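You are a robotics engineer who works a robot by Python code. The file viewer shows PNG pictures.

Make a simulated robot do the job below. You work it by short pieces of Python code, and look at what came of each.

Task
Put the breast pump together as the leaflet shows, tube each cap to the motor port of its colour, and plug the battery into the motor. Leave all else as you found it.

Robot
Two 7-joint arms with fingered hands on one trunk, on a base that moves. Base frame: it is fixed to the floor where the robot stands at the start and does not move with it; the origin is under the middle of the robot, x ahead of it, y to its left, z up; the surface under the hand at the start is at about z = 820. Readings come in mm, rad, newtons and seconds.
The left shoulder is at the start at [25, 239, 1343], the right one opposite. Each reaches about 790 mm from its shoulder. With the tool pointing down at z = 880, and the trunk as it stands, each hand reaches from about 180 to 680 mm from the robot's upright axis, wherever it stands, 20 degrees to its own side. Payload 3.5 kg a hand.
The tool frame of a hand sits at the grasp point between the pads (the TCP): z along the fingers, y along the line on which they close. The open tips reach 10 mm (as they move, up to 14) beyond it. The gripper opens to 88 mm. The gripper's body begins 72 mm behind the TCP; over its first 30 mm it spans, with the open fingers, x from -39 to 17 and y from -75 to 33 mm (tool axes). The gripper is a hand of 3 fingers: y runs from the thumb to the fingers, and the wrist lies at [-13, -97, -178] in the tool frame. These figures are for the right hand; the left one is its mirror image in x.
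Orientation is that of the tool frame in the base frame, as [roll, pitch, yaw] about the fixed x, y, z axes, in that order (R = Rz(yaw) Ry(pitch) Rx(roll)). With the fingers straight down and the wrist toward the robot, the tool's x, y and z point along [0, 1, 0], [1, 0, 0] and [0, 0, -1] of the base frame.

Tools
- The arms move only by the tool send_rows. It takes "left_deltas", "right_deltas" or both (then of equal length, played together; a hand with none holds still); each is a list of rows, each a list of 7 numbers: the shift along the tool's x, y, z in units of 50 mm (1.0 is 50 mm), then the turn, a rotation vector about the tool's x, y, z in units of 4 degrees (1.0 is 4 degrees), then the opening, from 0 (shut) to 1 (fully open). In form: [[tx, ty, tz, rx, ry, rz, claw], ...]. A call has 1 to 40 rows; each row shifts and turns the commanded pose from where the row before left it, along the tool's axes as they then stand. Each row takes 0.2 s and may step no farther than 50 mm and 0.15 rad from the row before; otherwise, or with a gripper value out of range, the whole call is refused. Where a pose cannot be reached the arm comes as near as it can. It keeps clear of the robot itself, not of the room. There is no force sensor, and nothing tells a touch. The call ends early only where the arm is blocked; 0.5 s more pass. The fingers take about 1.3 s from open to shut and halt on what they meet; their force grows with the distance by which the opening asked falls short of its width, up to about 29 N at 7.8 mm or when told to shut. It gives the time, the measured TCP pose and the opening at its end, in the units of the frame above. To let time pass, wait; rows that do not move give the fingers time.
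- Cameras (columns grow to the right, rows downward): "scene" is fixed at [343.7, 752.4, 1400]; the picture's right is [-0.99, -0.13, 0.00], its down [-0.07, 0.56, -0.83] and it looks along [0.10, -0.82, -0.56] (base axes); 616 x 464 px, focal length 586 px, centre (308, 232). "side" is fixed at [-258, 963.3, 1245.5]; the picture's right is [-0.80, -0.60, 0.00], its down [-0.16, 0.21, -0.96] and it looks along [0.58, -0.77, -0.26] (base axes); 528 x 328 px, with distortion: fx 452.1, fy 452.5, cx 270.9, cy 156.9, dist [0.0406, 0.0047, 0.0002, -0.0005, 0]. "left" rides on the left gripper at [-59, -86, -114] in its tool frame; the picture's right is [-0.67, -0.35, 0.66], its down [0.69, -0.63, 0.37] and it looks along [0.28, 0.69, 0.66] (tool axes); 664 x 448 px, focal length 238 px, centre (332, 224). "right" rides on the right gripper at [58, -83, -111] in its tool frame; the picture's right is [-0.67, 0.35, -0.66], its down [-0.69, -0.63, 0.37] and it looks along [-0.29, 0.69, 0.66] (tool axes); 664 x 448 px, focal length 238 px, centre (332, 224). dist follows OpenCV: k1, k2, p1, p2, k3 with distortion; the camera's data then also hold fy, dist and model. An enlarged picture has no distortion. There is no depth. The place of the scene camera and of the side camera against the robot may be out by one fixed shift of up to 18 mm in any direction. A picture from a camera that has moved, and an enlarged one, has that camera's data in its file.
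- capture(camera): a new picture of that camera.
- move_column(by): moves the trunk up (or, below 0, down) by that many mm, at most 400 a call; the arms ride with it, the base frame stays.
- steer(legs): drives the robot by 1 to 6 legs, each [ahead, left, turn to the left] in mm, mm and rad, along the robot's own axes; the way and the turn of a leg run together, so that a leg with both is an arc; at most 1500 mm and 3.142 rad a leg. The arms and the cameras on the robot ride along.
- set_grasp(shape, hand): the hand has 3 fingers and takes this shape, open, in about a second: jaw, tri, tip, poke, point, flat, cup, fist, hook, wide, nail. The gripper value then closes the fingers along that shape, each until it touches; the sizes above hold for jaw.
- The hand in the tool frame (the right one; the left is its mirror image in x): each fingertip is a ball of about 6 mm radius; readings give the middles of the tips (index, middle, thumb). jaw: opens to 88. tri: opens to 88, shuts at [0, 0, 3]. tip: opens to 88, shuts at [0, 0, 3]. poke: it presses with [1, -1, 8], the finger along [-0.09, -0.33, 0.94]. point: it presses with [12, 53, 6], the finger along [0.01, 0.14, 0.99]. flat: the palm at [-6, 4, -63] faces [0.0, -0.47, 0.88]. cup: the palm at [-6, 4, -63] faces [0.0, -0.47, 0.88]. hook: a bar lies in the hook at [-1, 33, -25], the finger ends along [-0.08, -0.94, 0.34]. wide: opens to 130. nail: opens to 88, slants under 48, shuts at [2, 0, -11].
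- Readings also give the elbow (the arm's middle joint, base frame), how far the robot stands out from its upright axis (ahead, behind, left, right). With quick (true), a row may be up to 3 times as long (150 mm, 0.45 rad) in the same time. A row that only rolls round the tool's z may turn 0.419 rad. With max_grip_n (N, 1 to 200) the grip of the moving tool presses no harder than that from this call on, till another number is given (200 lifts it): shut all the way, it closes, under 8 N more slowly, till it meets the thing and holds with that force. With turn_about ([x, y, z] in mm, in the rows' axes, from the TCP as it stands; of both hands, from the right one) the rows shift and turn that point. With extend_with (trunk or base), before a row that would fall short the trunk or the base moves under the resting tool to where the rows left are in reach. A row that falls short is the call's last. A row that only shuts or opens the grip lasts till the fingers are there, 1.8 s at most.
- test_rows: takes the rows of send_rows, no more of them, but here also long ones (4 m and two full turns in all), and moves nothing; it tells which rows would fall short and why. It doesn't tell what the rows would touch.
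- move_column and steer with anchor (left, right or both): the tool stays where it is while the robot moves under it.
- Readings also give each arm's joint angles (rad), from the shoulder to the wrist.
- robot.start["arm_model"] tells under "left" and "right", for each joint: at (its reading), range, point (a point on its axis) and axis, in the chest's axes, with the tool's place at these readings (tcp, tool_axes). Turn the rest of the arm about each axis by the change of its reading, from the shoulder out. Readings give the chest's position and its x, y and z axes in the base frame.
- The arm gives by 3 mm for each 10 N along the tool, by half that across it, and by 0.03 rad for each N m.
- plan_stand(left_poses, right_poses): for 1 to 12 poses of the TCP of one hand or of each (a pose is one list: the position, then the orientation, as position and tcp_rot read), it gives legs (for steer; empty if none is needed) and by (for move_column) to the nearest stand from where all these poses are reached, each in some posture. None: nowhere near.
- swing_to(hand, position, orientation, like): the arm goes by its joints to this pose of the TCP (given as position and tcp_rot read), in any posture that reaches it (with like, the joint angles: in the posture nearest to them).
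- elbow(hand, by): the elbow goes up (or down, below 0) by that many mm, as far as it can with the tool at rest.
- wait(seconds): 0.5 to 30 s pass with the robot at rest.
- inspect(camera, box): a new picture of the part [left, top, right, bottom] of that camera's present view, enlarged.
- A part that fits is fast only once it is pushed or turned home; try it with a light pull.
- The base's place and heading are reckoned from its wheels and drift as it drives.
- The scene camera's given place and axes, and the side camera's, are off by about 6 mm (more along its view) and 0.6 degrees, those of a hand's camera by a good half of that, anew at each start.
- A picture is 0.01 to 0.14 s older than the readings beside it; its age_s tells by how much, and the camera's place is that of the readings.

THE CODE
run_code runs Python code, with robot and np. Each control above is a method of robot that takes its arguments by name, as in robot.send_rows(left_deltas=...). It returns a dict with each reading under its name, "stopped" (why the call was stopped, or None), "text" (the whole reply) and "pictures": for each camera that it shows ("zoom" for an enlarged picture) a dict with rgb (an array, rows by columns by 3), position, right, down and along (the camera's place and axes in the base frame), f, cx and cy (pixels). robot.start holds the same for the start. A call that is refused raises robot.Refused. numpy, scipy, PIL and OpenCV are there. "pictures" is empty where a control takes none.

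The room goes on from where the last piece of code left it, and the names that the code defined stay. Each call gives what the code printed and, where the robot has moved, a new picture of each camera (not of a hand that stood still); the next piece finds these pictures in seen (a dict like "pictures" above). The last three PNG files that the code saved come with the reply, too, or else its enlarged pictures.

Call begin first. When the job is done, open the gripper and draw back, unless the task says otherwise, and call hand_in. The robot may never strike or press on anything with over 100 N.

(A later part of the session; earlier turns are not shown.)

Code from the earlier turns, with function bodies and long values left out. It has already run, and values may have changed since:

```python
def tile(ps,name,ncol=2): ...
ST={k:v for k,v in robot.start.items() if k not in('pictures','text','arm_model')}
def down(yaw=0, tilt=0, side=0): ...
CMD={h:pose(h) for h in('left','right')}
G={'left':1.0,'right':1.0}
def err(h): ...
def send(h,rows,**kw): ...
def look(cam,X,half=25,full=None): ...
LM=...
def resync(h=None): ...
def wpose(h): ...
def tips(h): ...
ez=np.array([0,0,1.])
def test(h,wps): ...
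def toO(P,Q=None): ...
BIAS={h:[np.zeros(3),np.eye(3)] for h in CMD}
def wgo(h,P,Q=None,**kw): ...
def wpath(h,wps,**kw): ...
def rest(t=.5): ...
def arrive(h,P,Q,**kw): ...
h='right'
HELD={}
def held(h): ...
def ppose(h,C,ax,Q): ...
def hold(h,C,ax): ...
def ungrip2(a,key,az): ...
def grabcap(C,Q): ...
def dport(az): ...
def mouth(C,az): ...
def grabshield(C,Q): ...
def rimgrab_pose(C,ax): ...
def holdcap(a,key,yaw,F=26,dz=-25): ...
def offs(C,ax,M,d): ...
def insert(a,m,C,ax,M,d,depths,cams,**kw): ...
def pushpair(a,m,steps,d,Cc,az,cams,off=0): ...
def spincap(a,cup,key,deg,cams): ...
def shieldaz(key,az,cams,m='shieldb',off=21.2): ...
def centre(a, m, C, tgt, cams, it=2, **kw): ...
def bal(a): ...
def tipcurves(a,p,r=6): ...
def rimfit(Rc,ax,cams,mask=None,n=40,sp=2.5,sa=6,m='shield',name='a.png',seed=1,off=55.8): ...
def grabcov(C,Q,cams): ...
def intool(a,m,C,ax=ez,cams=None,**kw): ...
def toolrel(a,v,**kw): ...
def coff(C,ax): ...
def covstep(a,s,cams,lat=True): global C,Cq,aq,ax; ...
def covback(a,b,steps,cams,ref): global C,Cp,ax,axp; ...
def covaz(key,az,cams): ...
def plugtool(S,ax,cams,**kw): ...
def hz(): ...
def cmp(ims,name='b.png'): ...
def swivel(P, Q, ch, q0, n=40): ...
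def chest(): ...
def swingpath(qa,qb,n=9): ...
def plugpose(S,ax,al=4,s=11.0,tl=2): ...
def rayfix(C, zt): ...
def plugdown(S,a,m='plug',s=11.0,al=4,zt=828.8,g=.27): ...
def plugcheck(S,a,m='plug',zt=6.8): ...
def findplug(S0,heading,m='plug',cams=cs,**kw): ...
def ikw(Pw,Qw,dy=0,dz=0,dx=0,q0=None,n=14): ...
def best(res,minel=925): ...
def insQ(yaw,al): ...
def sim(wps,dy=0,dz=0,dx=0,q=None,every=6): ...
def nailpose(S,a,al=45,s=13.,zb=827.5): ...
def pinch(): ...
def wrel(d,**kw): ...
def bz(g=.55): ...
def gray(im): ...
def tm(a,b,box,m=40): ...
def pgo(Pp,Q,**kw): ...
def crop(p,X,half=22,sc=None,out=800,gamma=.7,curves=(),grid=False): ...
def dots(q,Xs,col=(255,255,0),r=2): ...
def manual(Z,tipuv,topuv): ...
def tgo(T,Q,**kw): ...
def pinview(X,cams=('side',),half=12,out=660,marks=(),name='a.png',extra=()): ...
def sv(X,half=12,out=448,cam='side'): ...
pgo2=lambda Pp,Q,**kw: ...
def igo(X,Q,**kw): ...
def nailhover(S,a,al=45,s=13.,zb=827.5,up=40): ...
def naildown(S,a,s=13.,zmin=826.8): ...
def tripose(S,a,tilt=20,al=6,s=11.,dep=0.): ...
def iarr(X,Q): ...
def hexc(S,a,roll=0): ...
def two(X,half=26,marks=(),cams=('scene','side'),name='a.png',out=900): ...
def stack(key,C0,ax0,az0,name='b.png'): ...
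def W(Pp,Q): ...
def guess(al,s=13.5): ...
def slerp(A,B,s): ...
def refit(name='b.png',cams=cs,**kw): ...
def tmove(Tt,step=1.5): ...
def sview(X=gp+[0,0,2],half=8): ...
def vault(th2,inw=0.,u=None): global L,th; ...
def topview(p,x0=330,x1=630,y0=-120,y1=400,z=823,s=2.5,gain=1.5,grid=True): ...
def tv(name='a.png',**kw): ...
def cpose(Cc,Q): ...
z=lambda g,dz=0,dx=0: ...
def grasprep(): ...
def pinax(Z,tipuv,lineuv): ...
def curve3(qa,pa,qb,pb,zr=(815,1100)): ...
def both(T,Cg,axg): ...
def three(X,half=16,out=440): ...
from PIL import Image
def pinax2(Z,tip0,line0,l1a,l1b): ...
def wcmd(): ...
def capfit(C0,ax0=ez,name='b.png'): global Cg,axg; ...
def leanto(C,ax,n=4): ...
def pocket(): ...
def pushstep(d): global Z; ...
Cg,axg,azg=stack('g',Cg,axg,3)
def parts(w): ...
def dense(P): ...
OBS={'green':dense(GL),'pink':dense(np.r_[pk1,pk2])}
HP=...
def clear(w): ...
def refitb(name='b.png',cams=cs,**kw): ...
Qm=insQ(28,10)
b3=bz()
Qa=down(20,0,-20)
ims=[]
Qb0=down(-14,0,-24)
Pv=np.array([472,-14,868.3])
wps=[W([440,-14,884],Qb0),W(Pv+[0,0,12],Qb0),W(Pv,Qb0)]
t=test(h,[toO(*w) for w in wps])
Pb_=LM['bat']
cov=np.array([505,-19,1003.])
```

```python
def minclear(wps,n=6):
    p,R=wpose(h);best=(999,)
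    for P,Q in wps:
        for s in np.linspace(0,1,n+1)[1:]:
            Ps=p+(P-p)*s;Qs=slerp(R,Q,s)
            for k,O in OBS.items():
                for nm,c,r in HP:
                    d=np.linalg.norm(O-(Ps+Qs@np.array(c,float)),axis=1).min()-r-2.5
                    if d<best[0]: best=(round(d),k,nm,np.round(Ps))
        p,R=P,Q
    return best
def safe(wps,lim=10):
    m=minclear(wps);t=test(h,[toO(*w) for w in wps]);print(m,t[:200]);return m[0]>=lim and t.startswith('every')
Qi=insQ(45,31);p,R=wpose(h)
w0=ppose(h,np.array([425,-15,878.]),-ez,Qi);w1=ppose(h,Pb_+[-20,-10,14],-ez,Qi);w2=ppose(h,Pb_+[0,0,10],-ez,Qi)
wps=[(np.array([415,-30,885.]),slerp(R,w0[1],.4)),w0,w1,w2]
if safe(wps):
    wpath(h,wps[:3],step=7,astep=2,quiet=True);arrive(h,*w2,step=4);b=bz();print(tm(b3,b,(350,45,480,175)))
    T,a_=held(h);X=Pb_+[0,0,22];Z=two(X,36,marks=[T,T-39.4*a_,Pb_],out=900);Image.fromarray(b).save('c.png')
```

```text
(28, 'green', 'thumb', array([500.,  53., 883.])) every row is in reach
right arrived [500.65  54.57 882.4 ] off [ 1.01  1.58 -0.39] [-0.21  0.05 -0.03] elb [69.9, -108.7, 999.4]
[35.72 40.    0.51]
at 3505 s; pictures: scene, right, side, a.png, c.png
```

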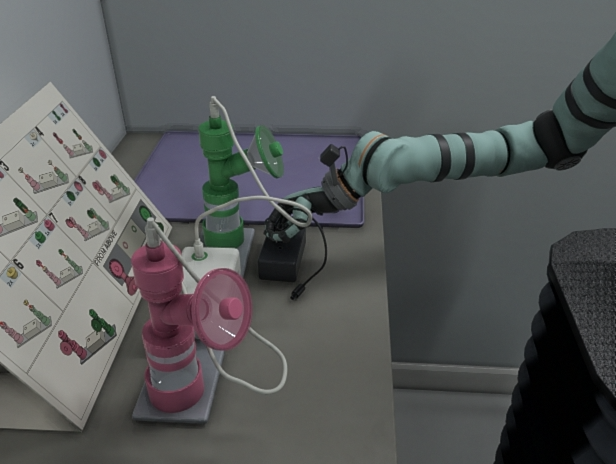

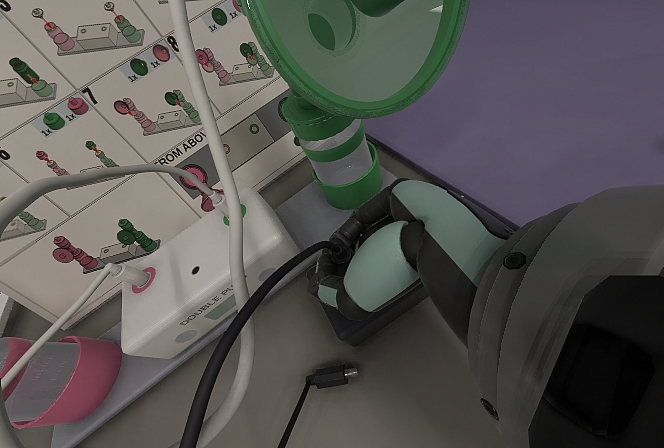

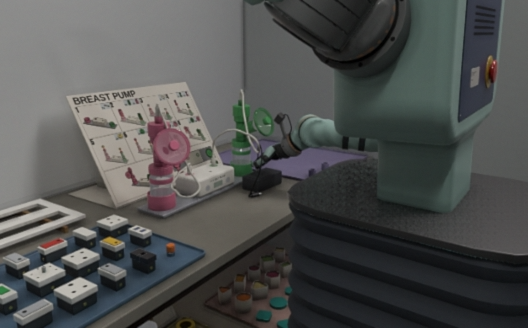

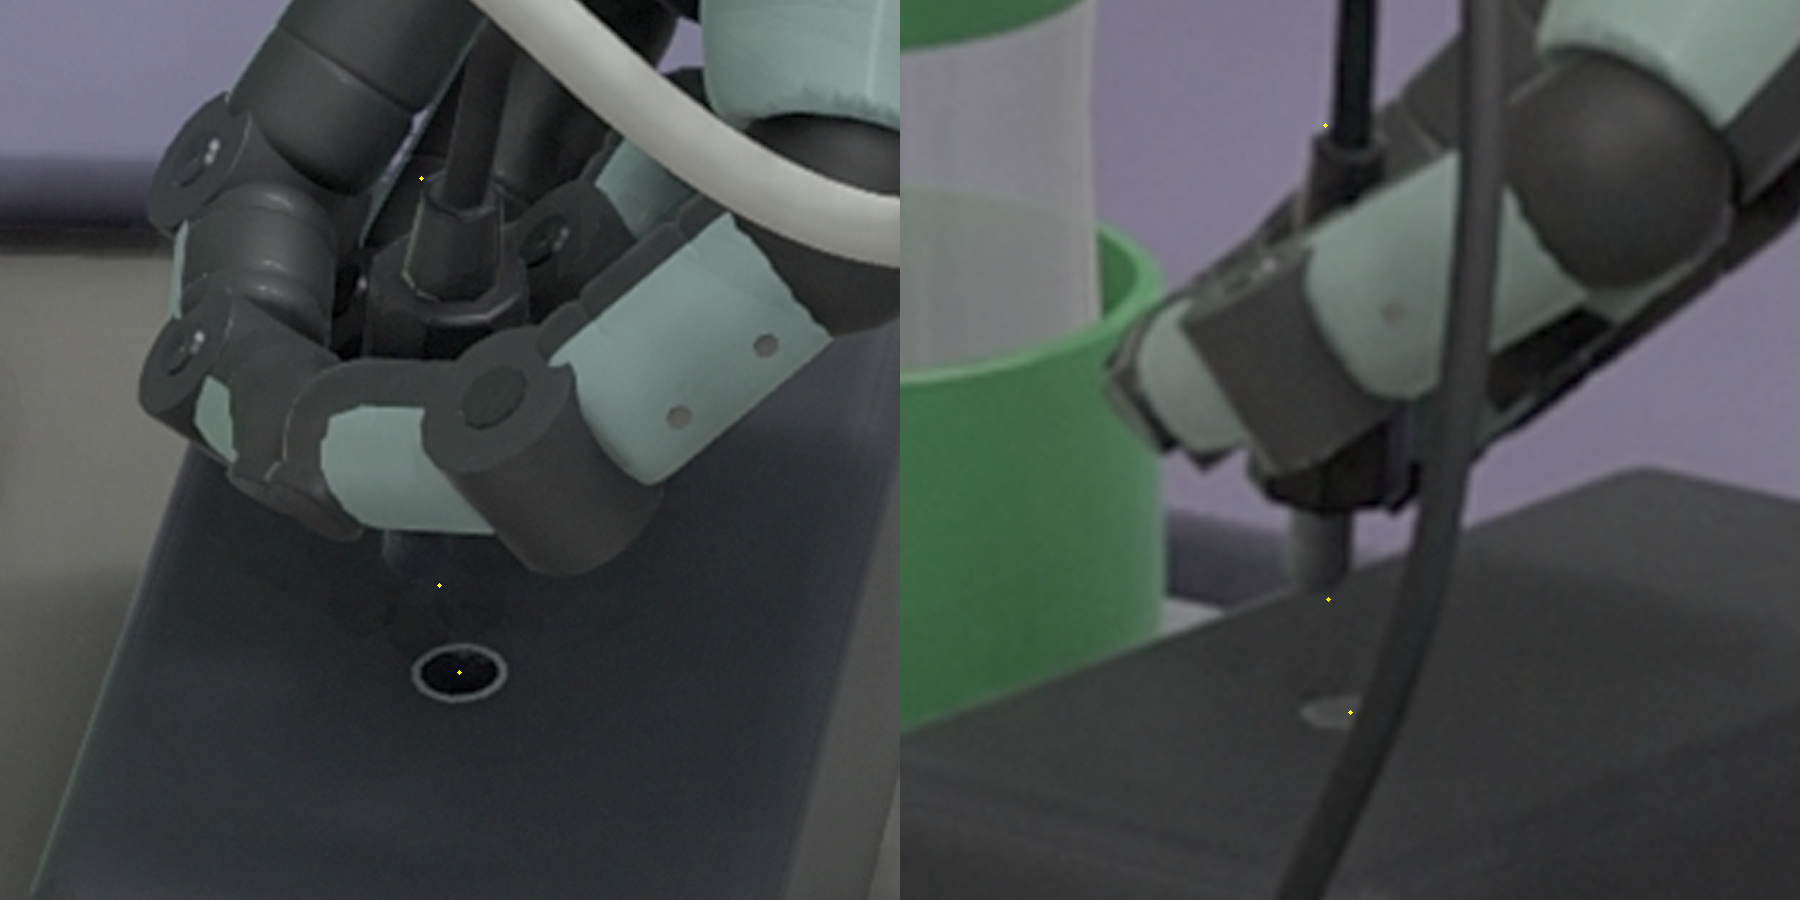

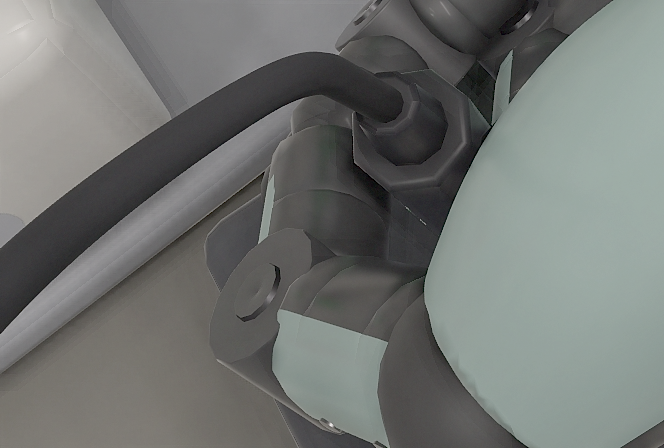

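```python
T,ax=manual(Z,[(414,547),(420,561)],[(461,190),(448,146)]);hold(h,T+2.5*ax,ax);print(HELD[h])
w2=ppose(h,Pb_+[0,0,7],-ez,wpose(h)[1])
if safe([w2]):
    arrive(h,*w2,step=3,astep=2);b3=bz()
    T,a_=held(h);Z=[crop(look(c,X,36),X,36,out=900,gamma=.5) for c in ('scene','side')];tile([dots(q,[T,T-39.4*a_,Pb_]) for q in Z],'a.png',2);Image.fromarray(b3).save('c.png');print(T-Pb_)
```

```text
tip [492.51  36.21 872.39] [0. 0.] top [487.13  38.85 908.7 ] [0.31 0.31] len 36.79915273212763 tilt [ 8.41 -4.12] | tool tip [-16.14  10.18 -11.8 ] ax [-0.71  0.46  0.53]
(array([-17.92,  11.34, -10.48]), array([-0.71,  0.46,  0.53]))
(27, 'green', 'thumb', array([500.,  54., 882.])) every row is in reach
right arrived [496.95  55.07 880.4 ] off [-1.85  0.97  0.54] [0.39 0.43 0.23] elb [92.1, -117.3, 1011.3]
[-1.87  1.02  7.49]
at 3511 s; pictures: scene, right, side, a.png, c.png
```

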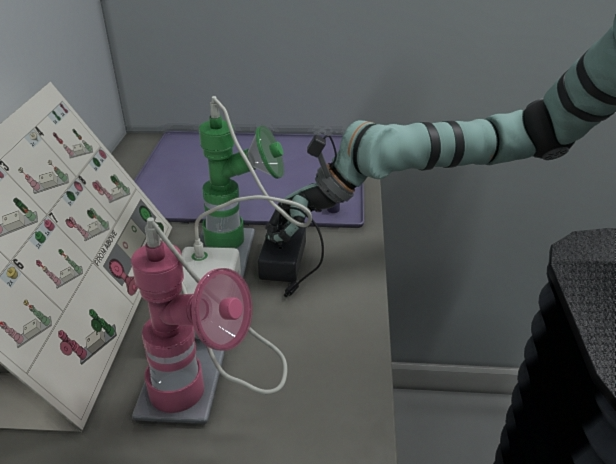

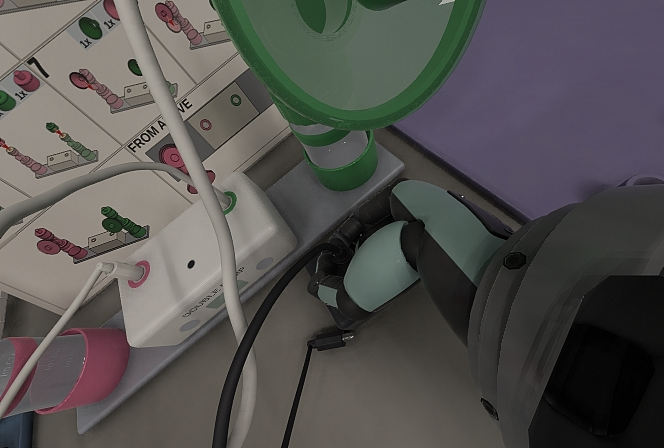

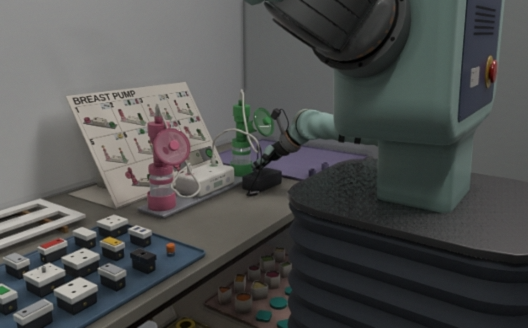

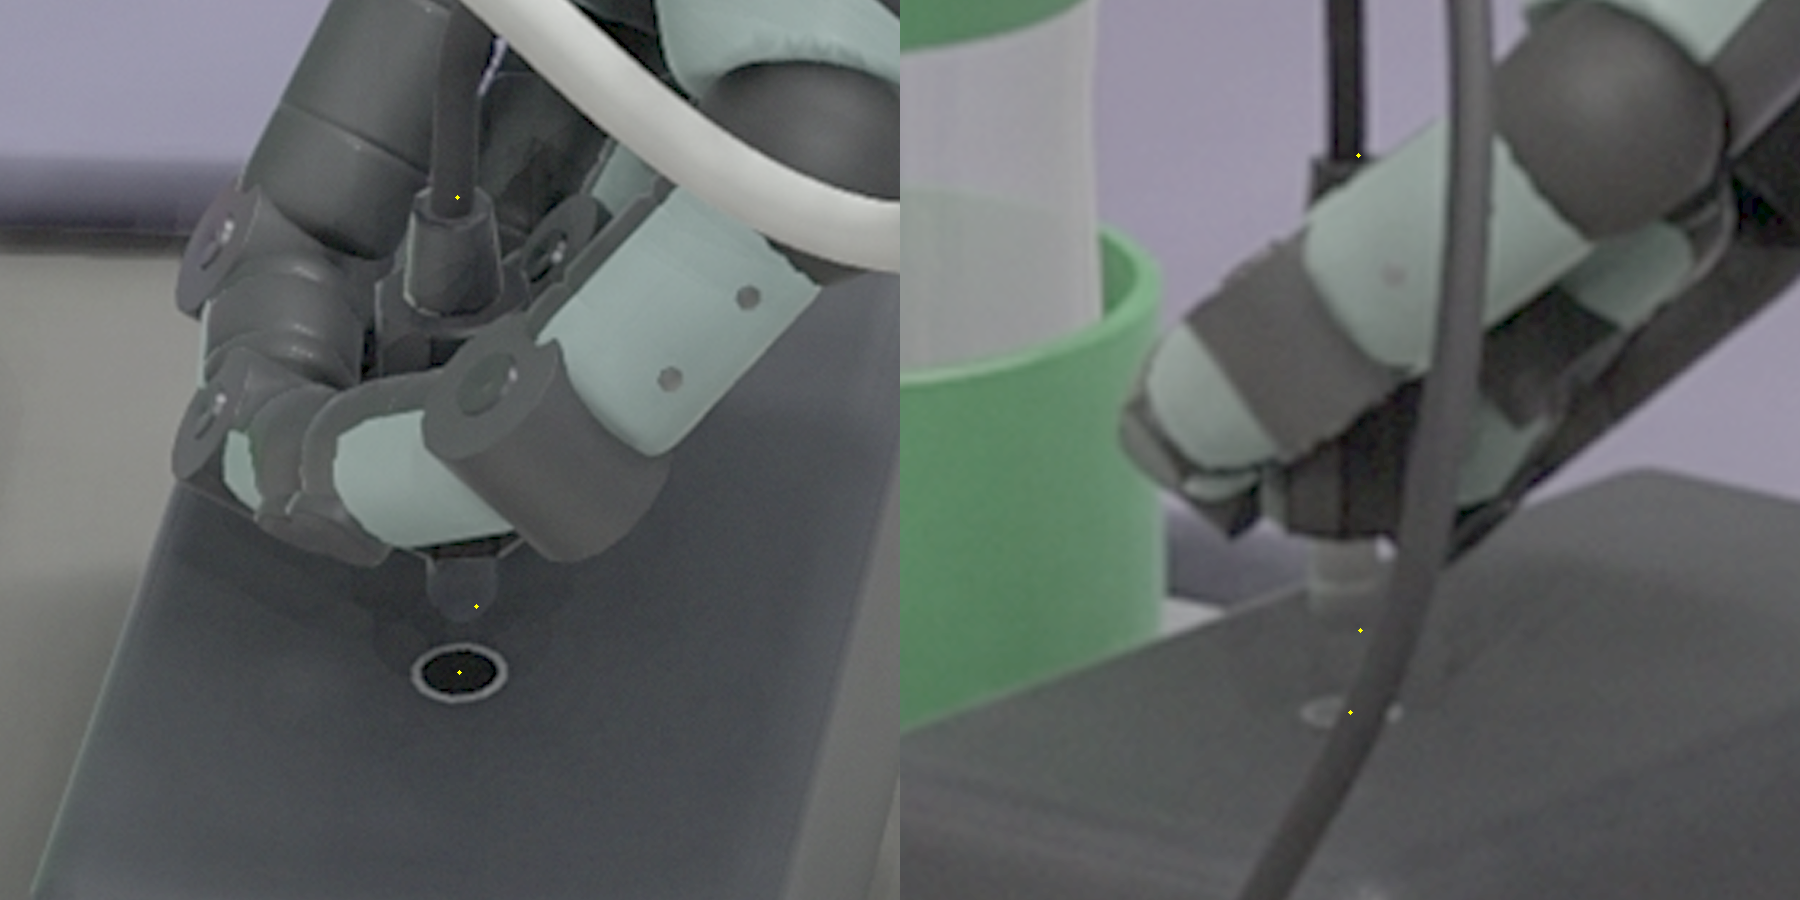

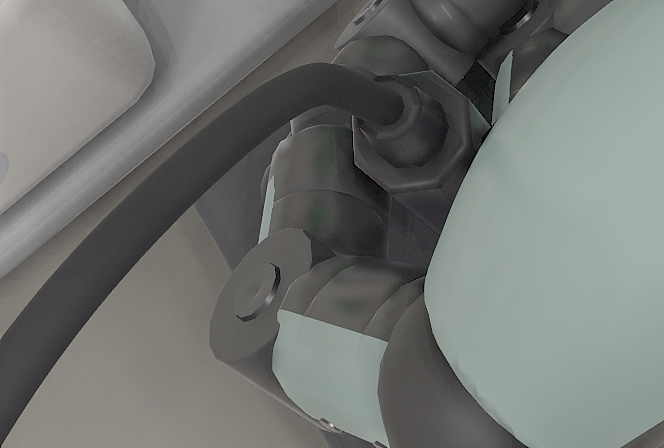

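```python
def gz(X,half=36,g=.5): return [crop(look(c,X,half),X,half,out=900,gamma=g) for c in ('scene','side')]
wrel([.7,-1.5,-3]);wrel([0,0,-3]);e0=err(h)[0];b3=bz();BW=(352,68,480,195)
Za=gz(X)
for i in range(5):
    wrel([0,0,-1.2]);b=bz();s=tm(b3,b,BW);e=err(h)[0]-e0;print(i,e,s,ST['right_fingertips'])
    if abs(s[0])>8 or abs(s[1])>8 or e[2]>3: break
Z=gz(X);tile(Za,'b.png',2);tile(Z,'a.png',2);Image.fromarray(b).save('c.png')
```

```text
0 [ 0.4 -0.1  0.5] [-0.12 -0.07  0.99] [[3.0, 2.7, -11.3], [-6.8, -2.5, -48.5], [1.6, -5.0, -12.0]]
1 [-0.5 -0.7 -0.9] [ 0.06 -0.93  0.98] [[3.0, 2.7, -11.3], [-6.8, -2.5, -48.5], [1.6, -5.0, -12.0]]
2 [0.  0.3 1.8] [ 1.94 -2.06  0.96] [[3.0, 2.7, -11.3], [-6.8, -2.5, -48.5], [1.6, -5.0, -12.0]]
3 [0.9 0.2 1.5] [ 0.89 -1.41  0.95] [[4.8, 2.9, -11.0], [-6.8, -2.5, -48.5], [1.6, -5.0, -12.0]]
4 [-0.5  0.2  0.6] [5.85 1.64 0.93] [[3.9, 3.5, -11.1], [-7.0, -2.0, -49.5], [0.2, -3.8, -12.0]]
at 3519 s; pictures: scene, right, side, b.png, a.png, c.png
```

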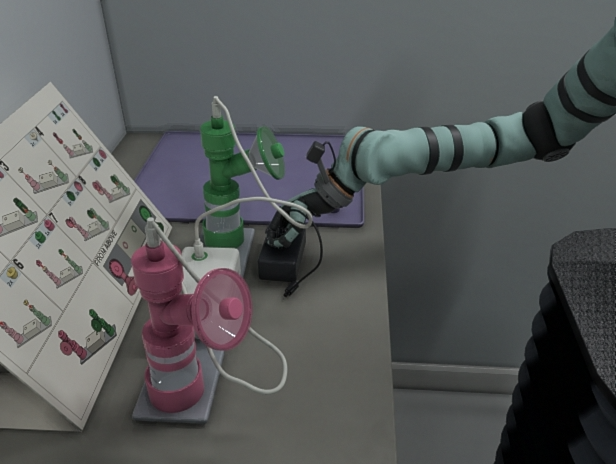

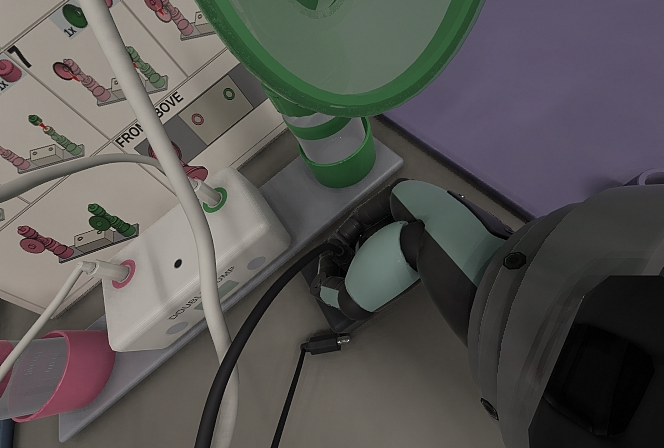

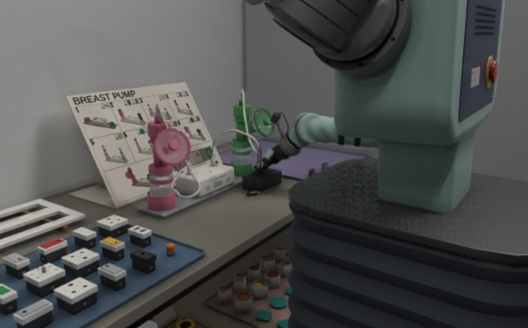

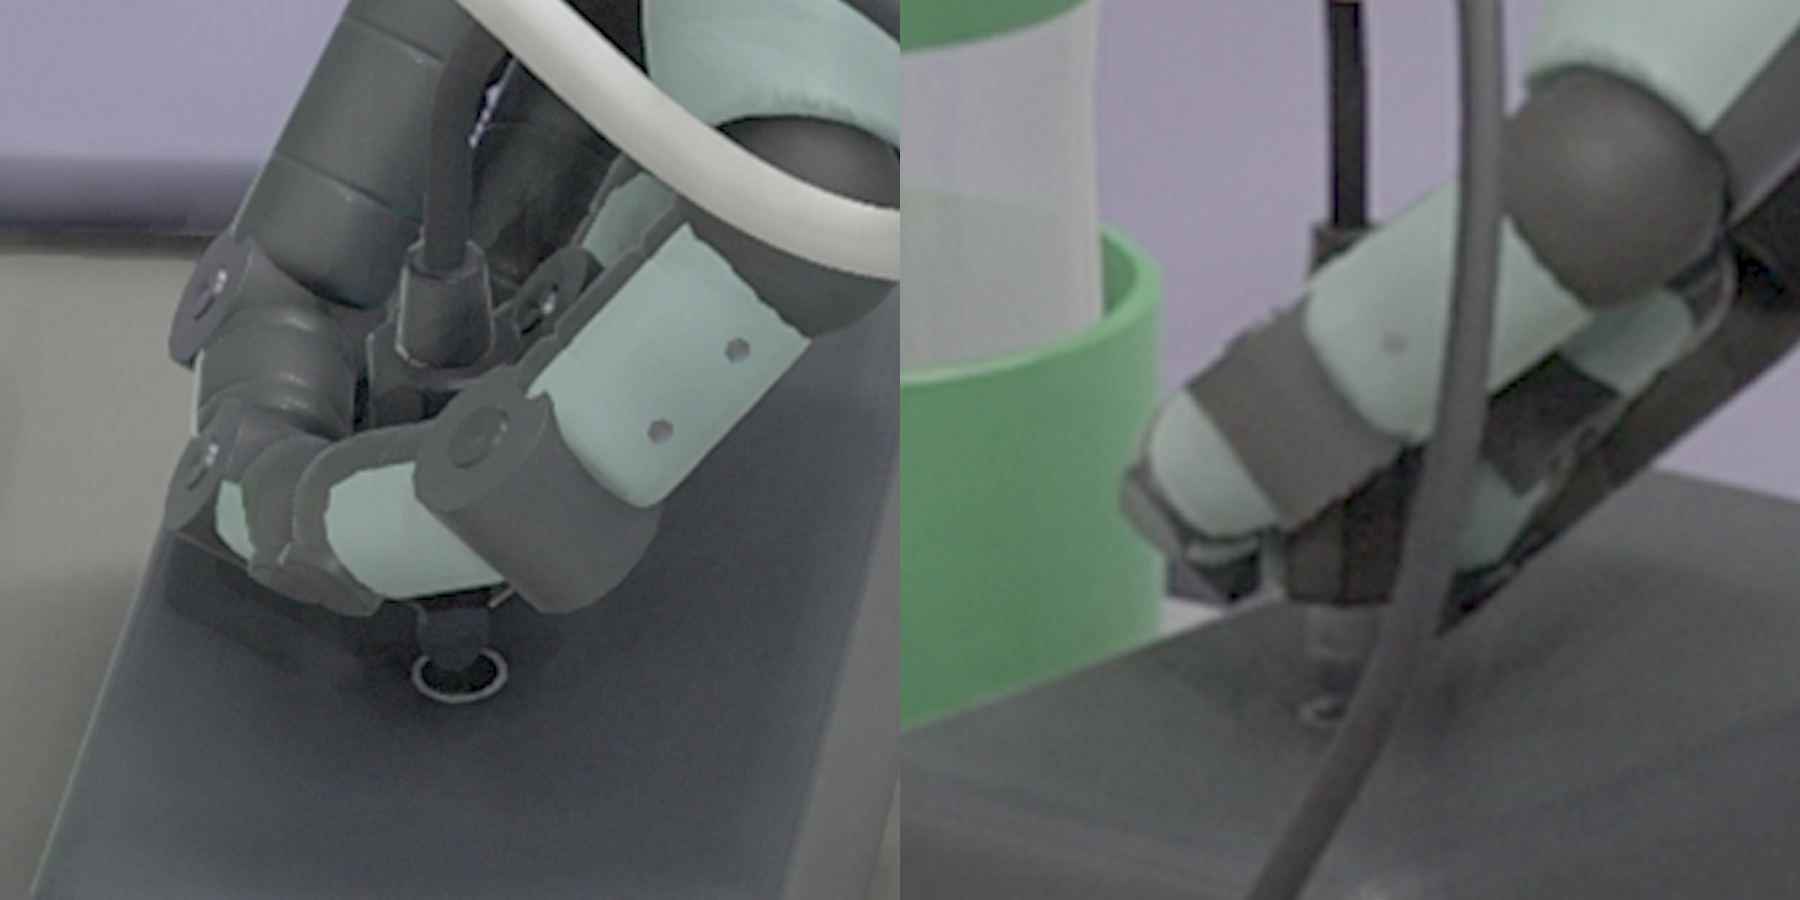

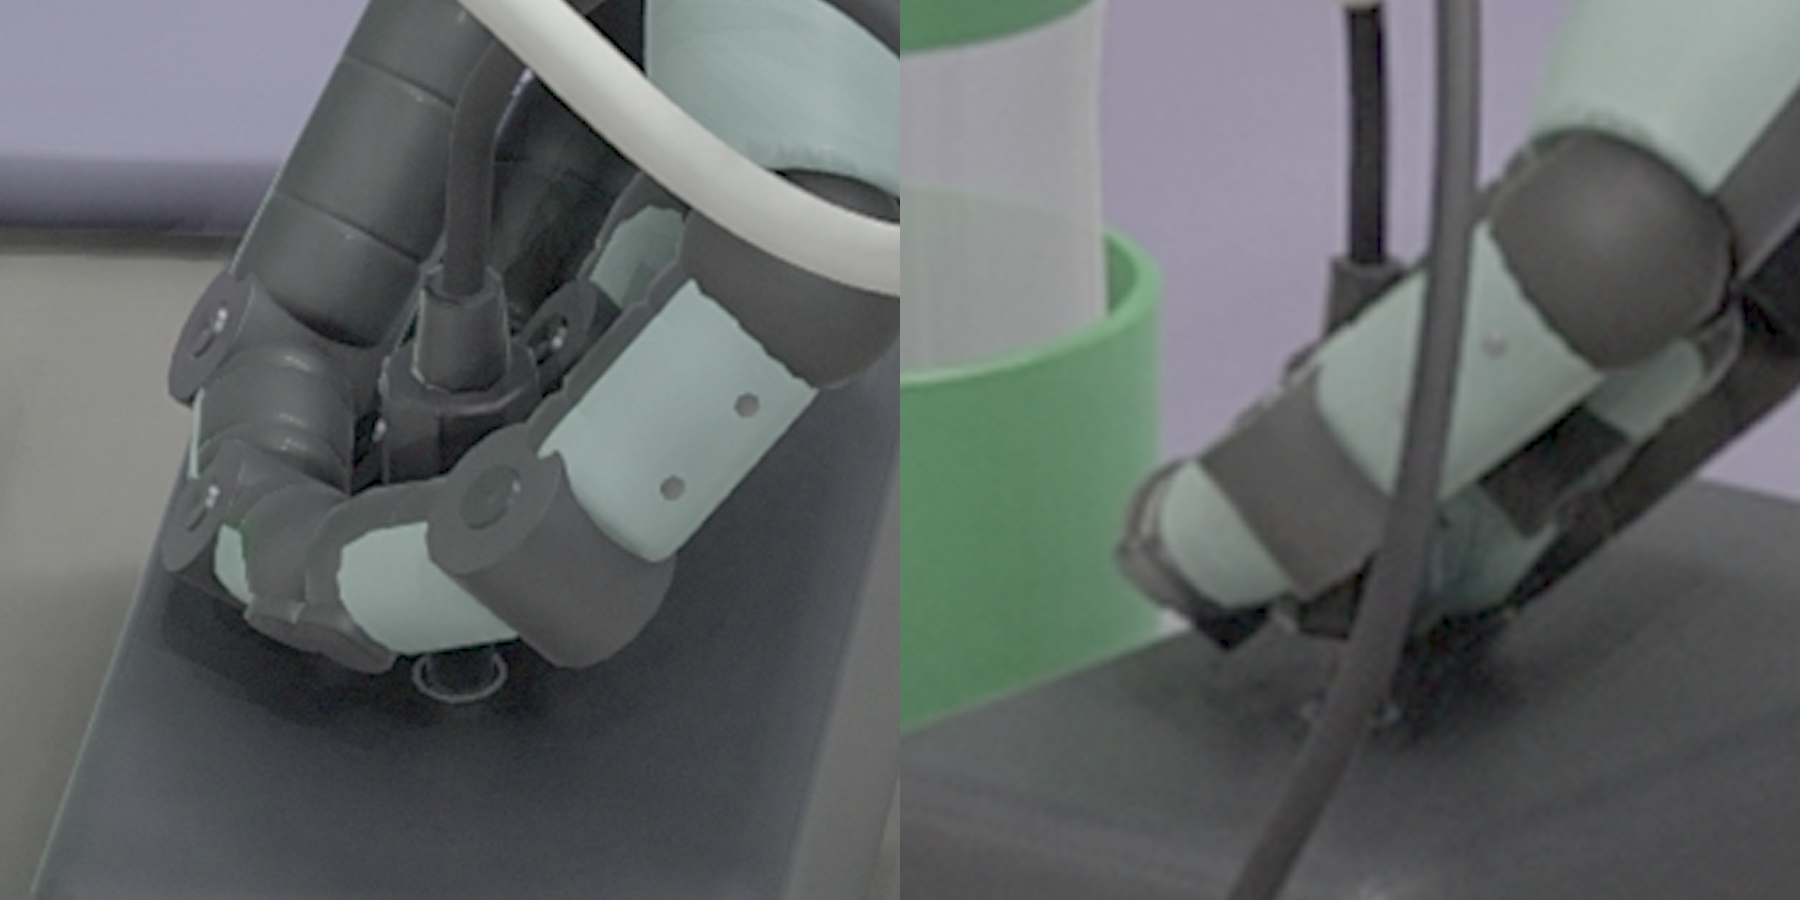

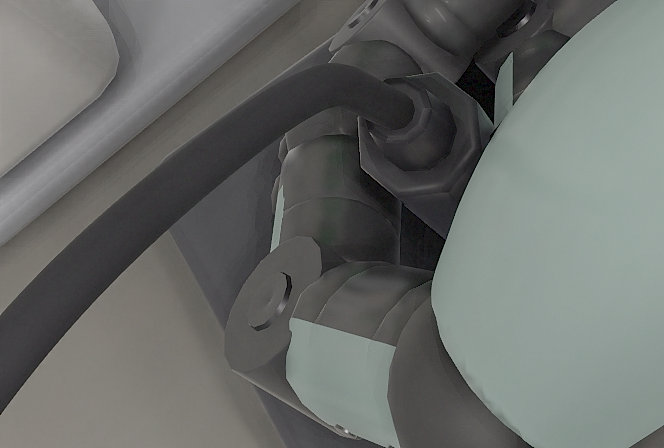

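```python
for i in range(3): wrel([0,0,3])
wrel([-8,-8,4],step=3);b=bz();print(tm(b3,b,BW))
p,R=wpose(h);Qd=down(5,0,-15)
wps=[(np.array([440,-5,884.]),R),(np.array([410,-15,872.]),slerp(R,Qd,.5)),W([385,0,855],Qd),W([370,110,848],Qd),W([372,255,848],Qd),W([372,255,828],Qd)]
ok=safe(wps)
if ok:
    wpath(h,wps[:3],step=7,astep=2,quiet=True);b=bz();print(tm(b3,b,BW))
Image.fromarray(b).save('c.png');Z=two(np.array([450,110,870.]),170,out=800)
capfit([582,-10,1052.6],axg)
```

```text
[5.12 4.94 0.57]
(38, 'cover', 'back', array([483.,  37., 881.])) every row is in reach
[-28.68 -40.     0.37]
cap score 182/373 C [ 582.73  -11.03 1052.89] ax [-3.1   0.98 86.75]
base [594.74 -14.83 831.25]
at 3537 s; pictures: scene, right, side, c.png, a.png, b.png
```

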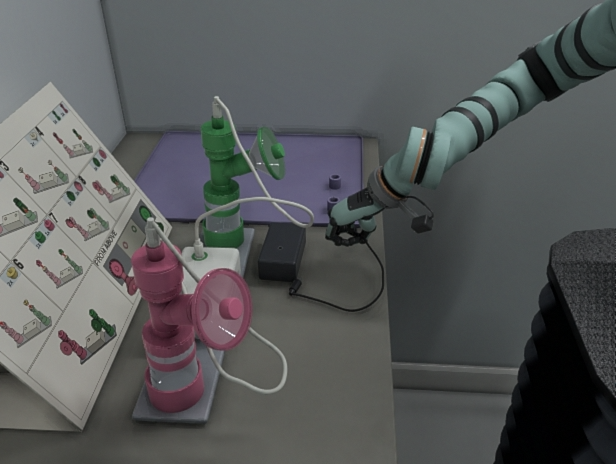

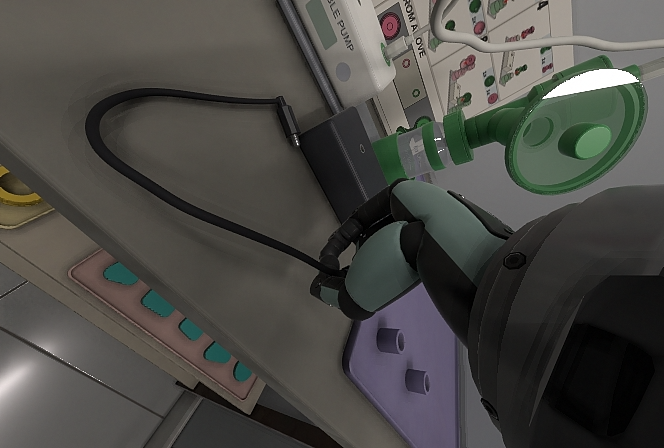

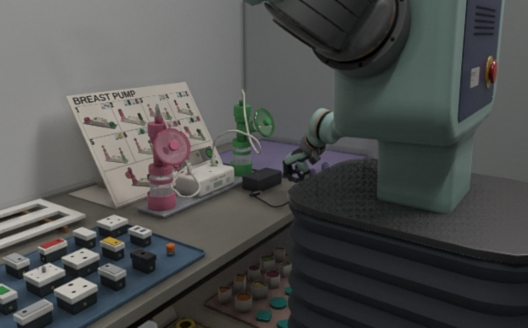

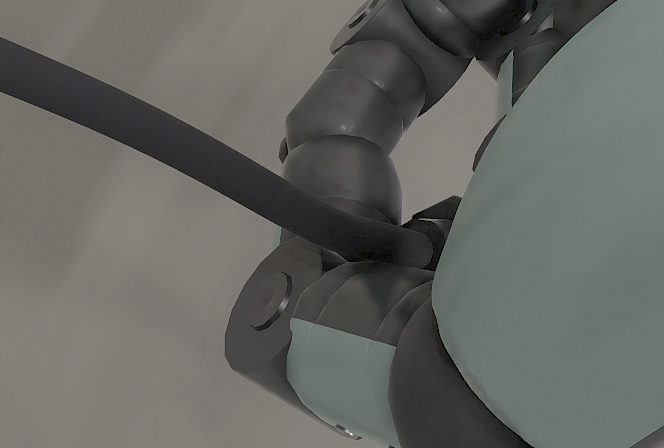

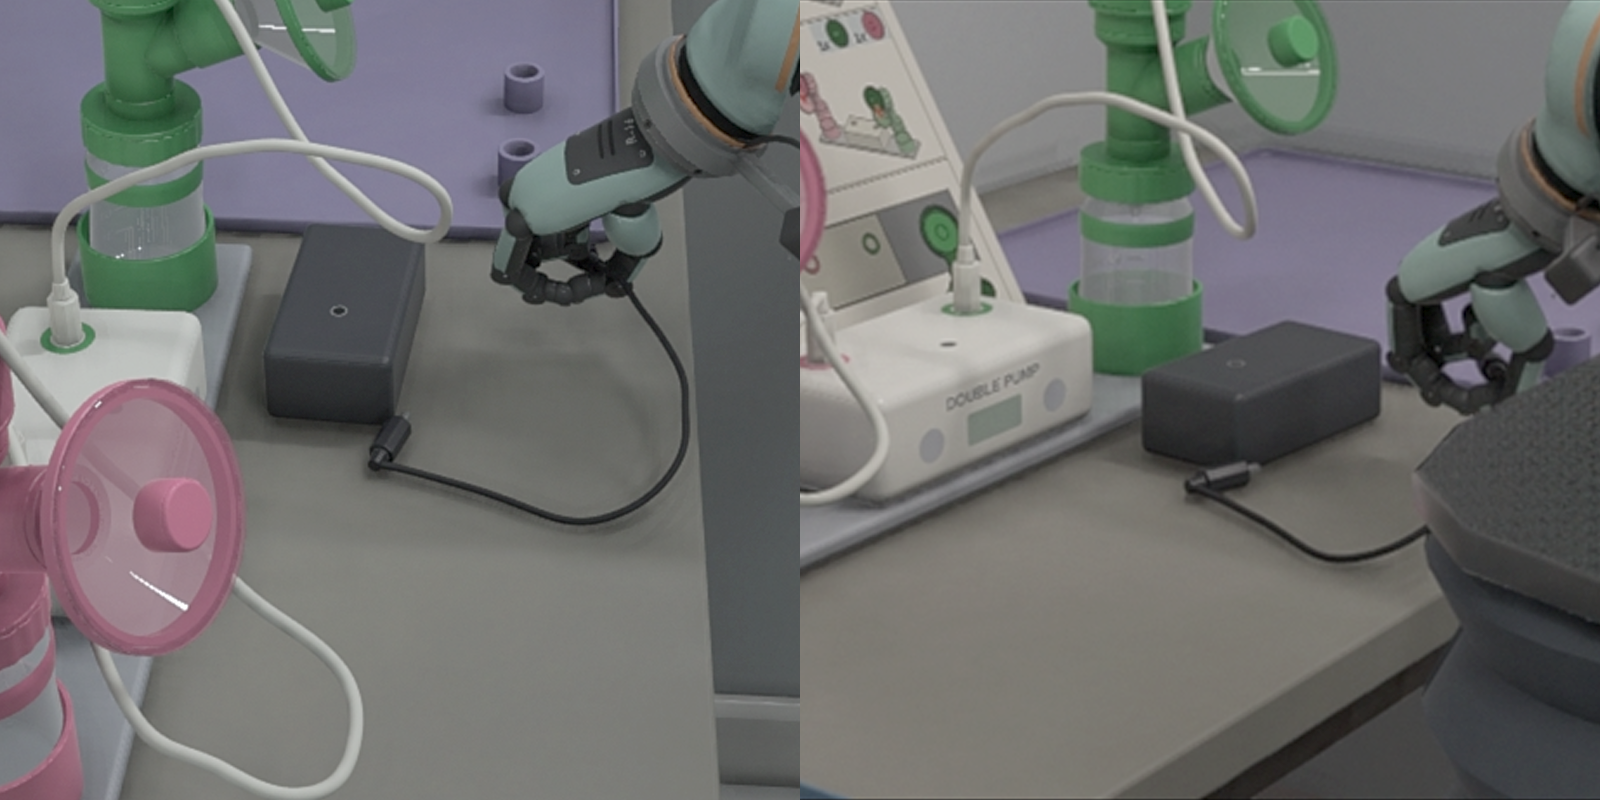

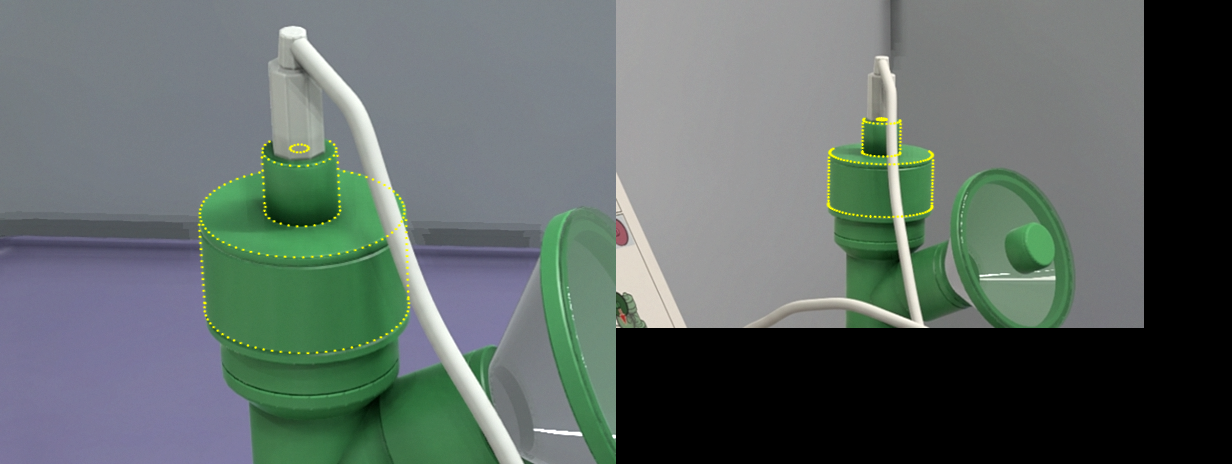

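```python
Qd=down(5,0,-8)
wpath(h,[W([395,-8,840],Qd),W([400,-10,829],Qd)],step=4,astep=2,quiet=True);rest();print(pinch())
send(h,[[0,0,0,0,0,0,float(g)] for g in np.linspace(.04,.3,8)]);G[h]=.3;wrel([0,0,2])
Image.fromarray(bz()).save('b.png')
for g in (.4,.5,.6): 
    send(h,[[0,0,-.05,0,0,0,g]]*2);G[h]=g;resync(h) if False else None
rest();print(ST['right_fingertips'],tips(h),err(h))
Z=two(np.array([395,0,835.]),60,out=800);Image.fromarray(bz()).save('c.png')
```

```text
[400.56  -9.68 830.05]
[[0.3, 32.4, -8.2], [-7.2, -3.3, -40.0], [1.3, -32.8, -8.9]] [[432.27  -6.06 844.83]
 [397.04 -12.26 877.42]
 [367.24 -10.81 845.49]] (array([ 2.26, -2.72, 13.21]), array([-0.07,  0.24, -0.01]))
at 3546 s; pictures: scene, right, side, b.png, a.png, c.png
```

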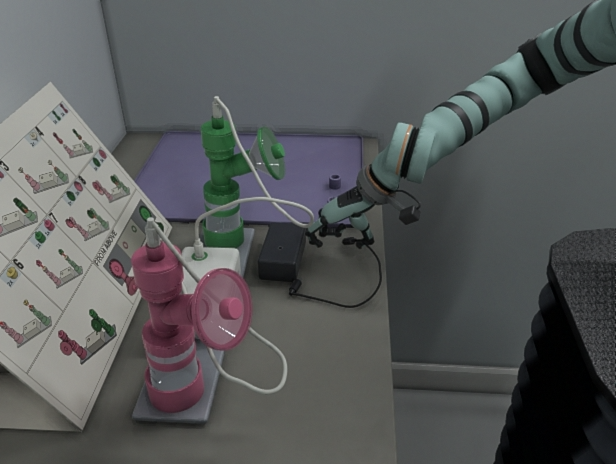

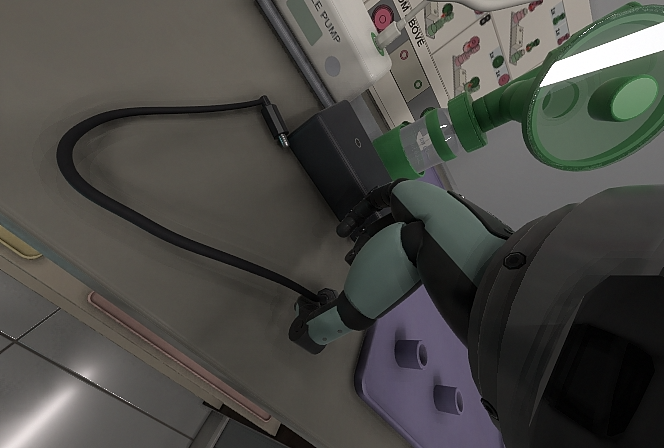

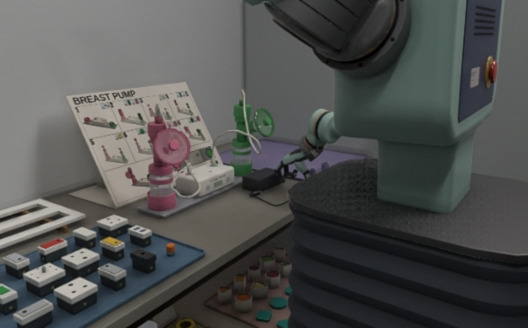

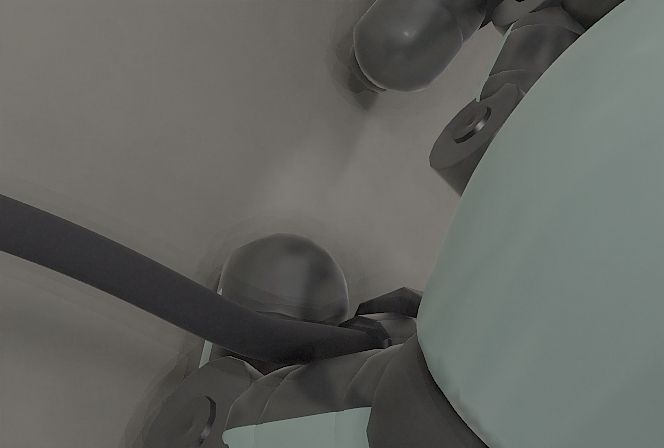

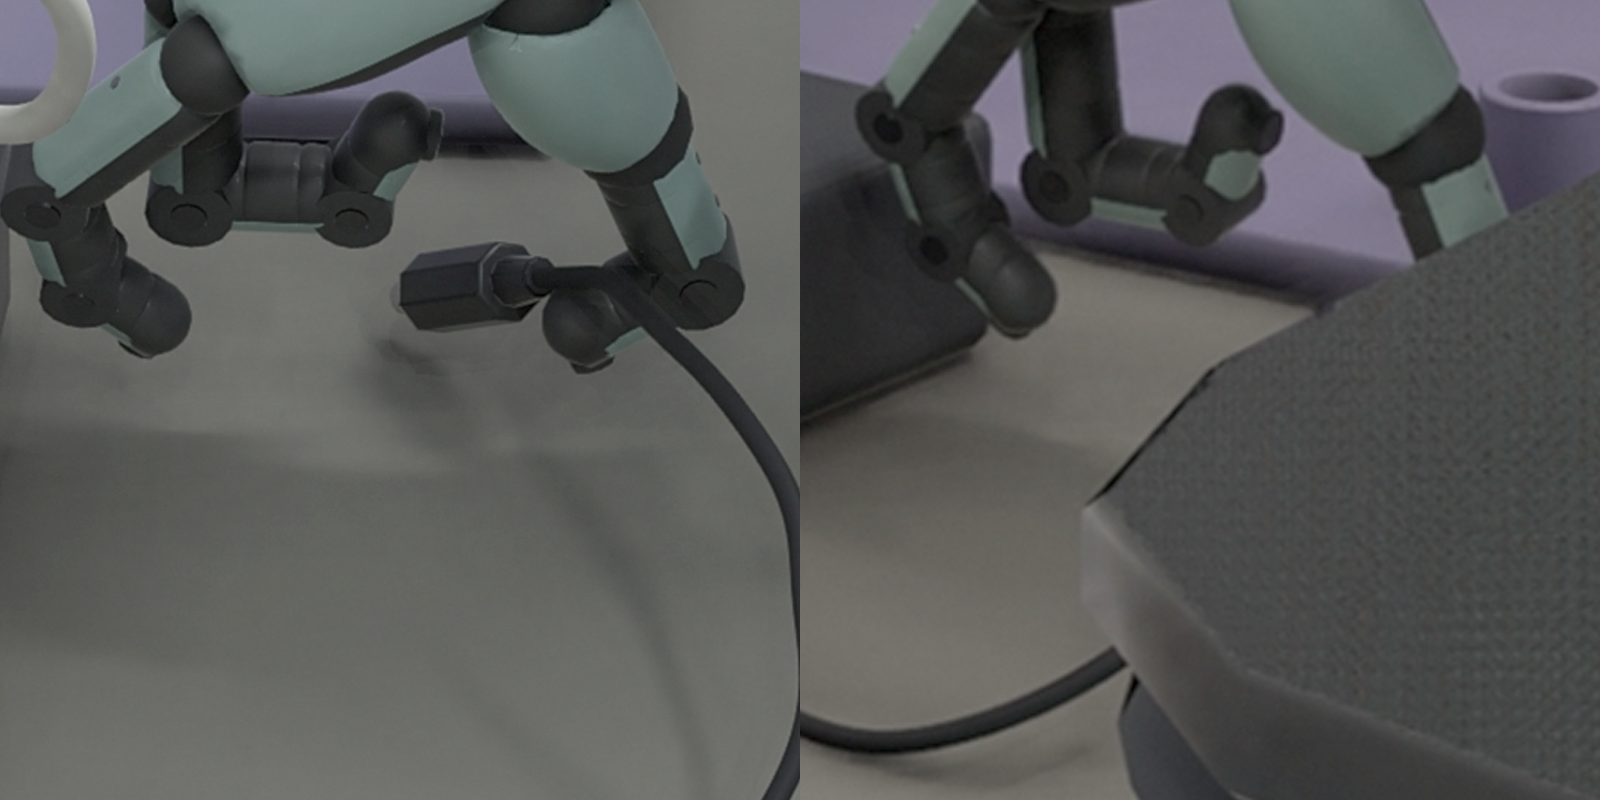

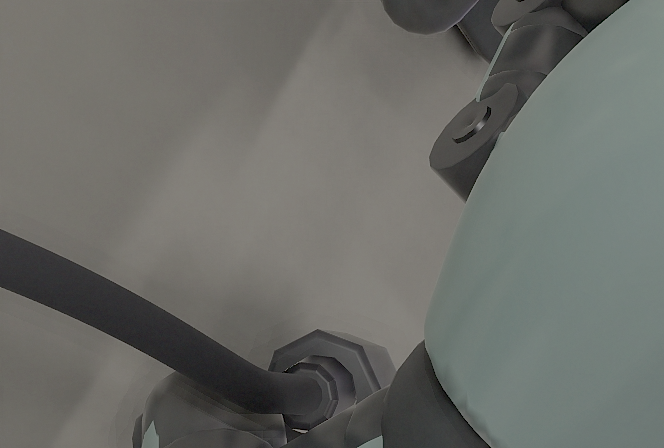

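```python
CMD[h]=(CMD[h][0]+CMD[h][1]@np.array([0,0,-15.]),CMD[h][1]);print(err(h))
wrel([-6,0,-4])
send(h,[[0,0,0,0,0,0,float(g)] for g in np.linspace(.65,.95,6)]);G[h]=.95;rest();print(tips(h))
wrel([-10,-10,0],step=4)
Z=two(np.array([380,0,835.]),70,out=800);Image.fromarray(bz()).save('c.png')
```

```text
(array([ 2.48, -4.78, -1.65]), array([-0.07,  0.24, -0.01]))
[[440.66  -7.12 829.15]
 [391.74 -12.76 872.32]
 [346.77 -15.9  829.65]]
at 3557 s; pictures: scene, right, side, a.png, c.png
```

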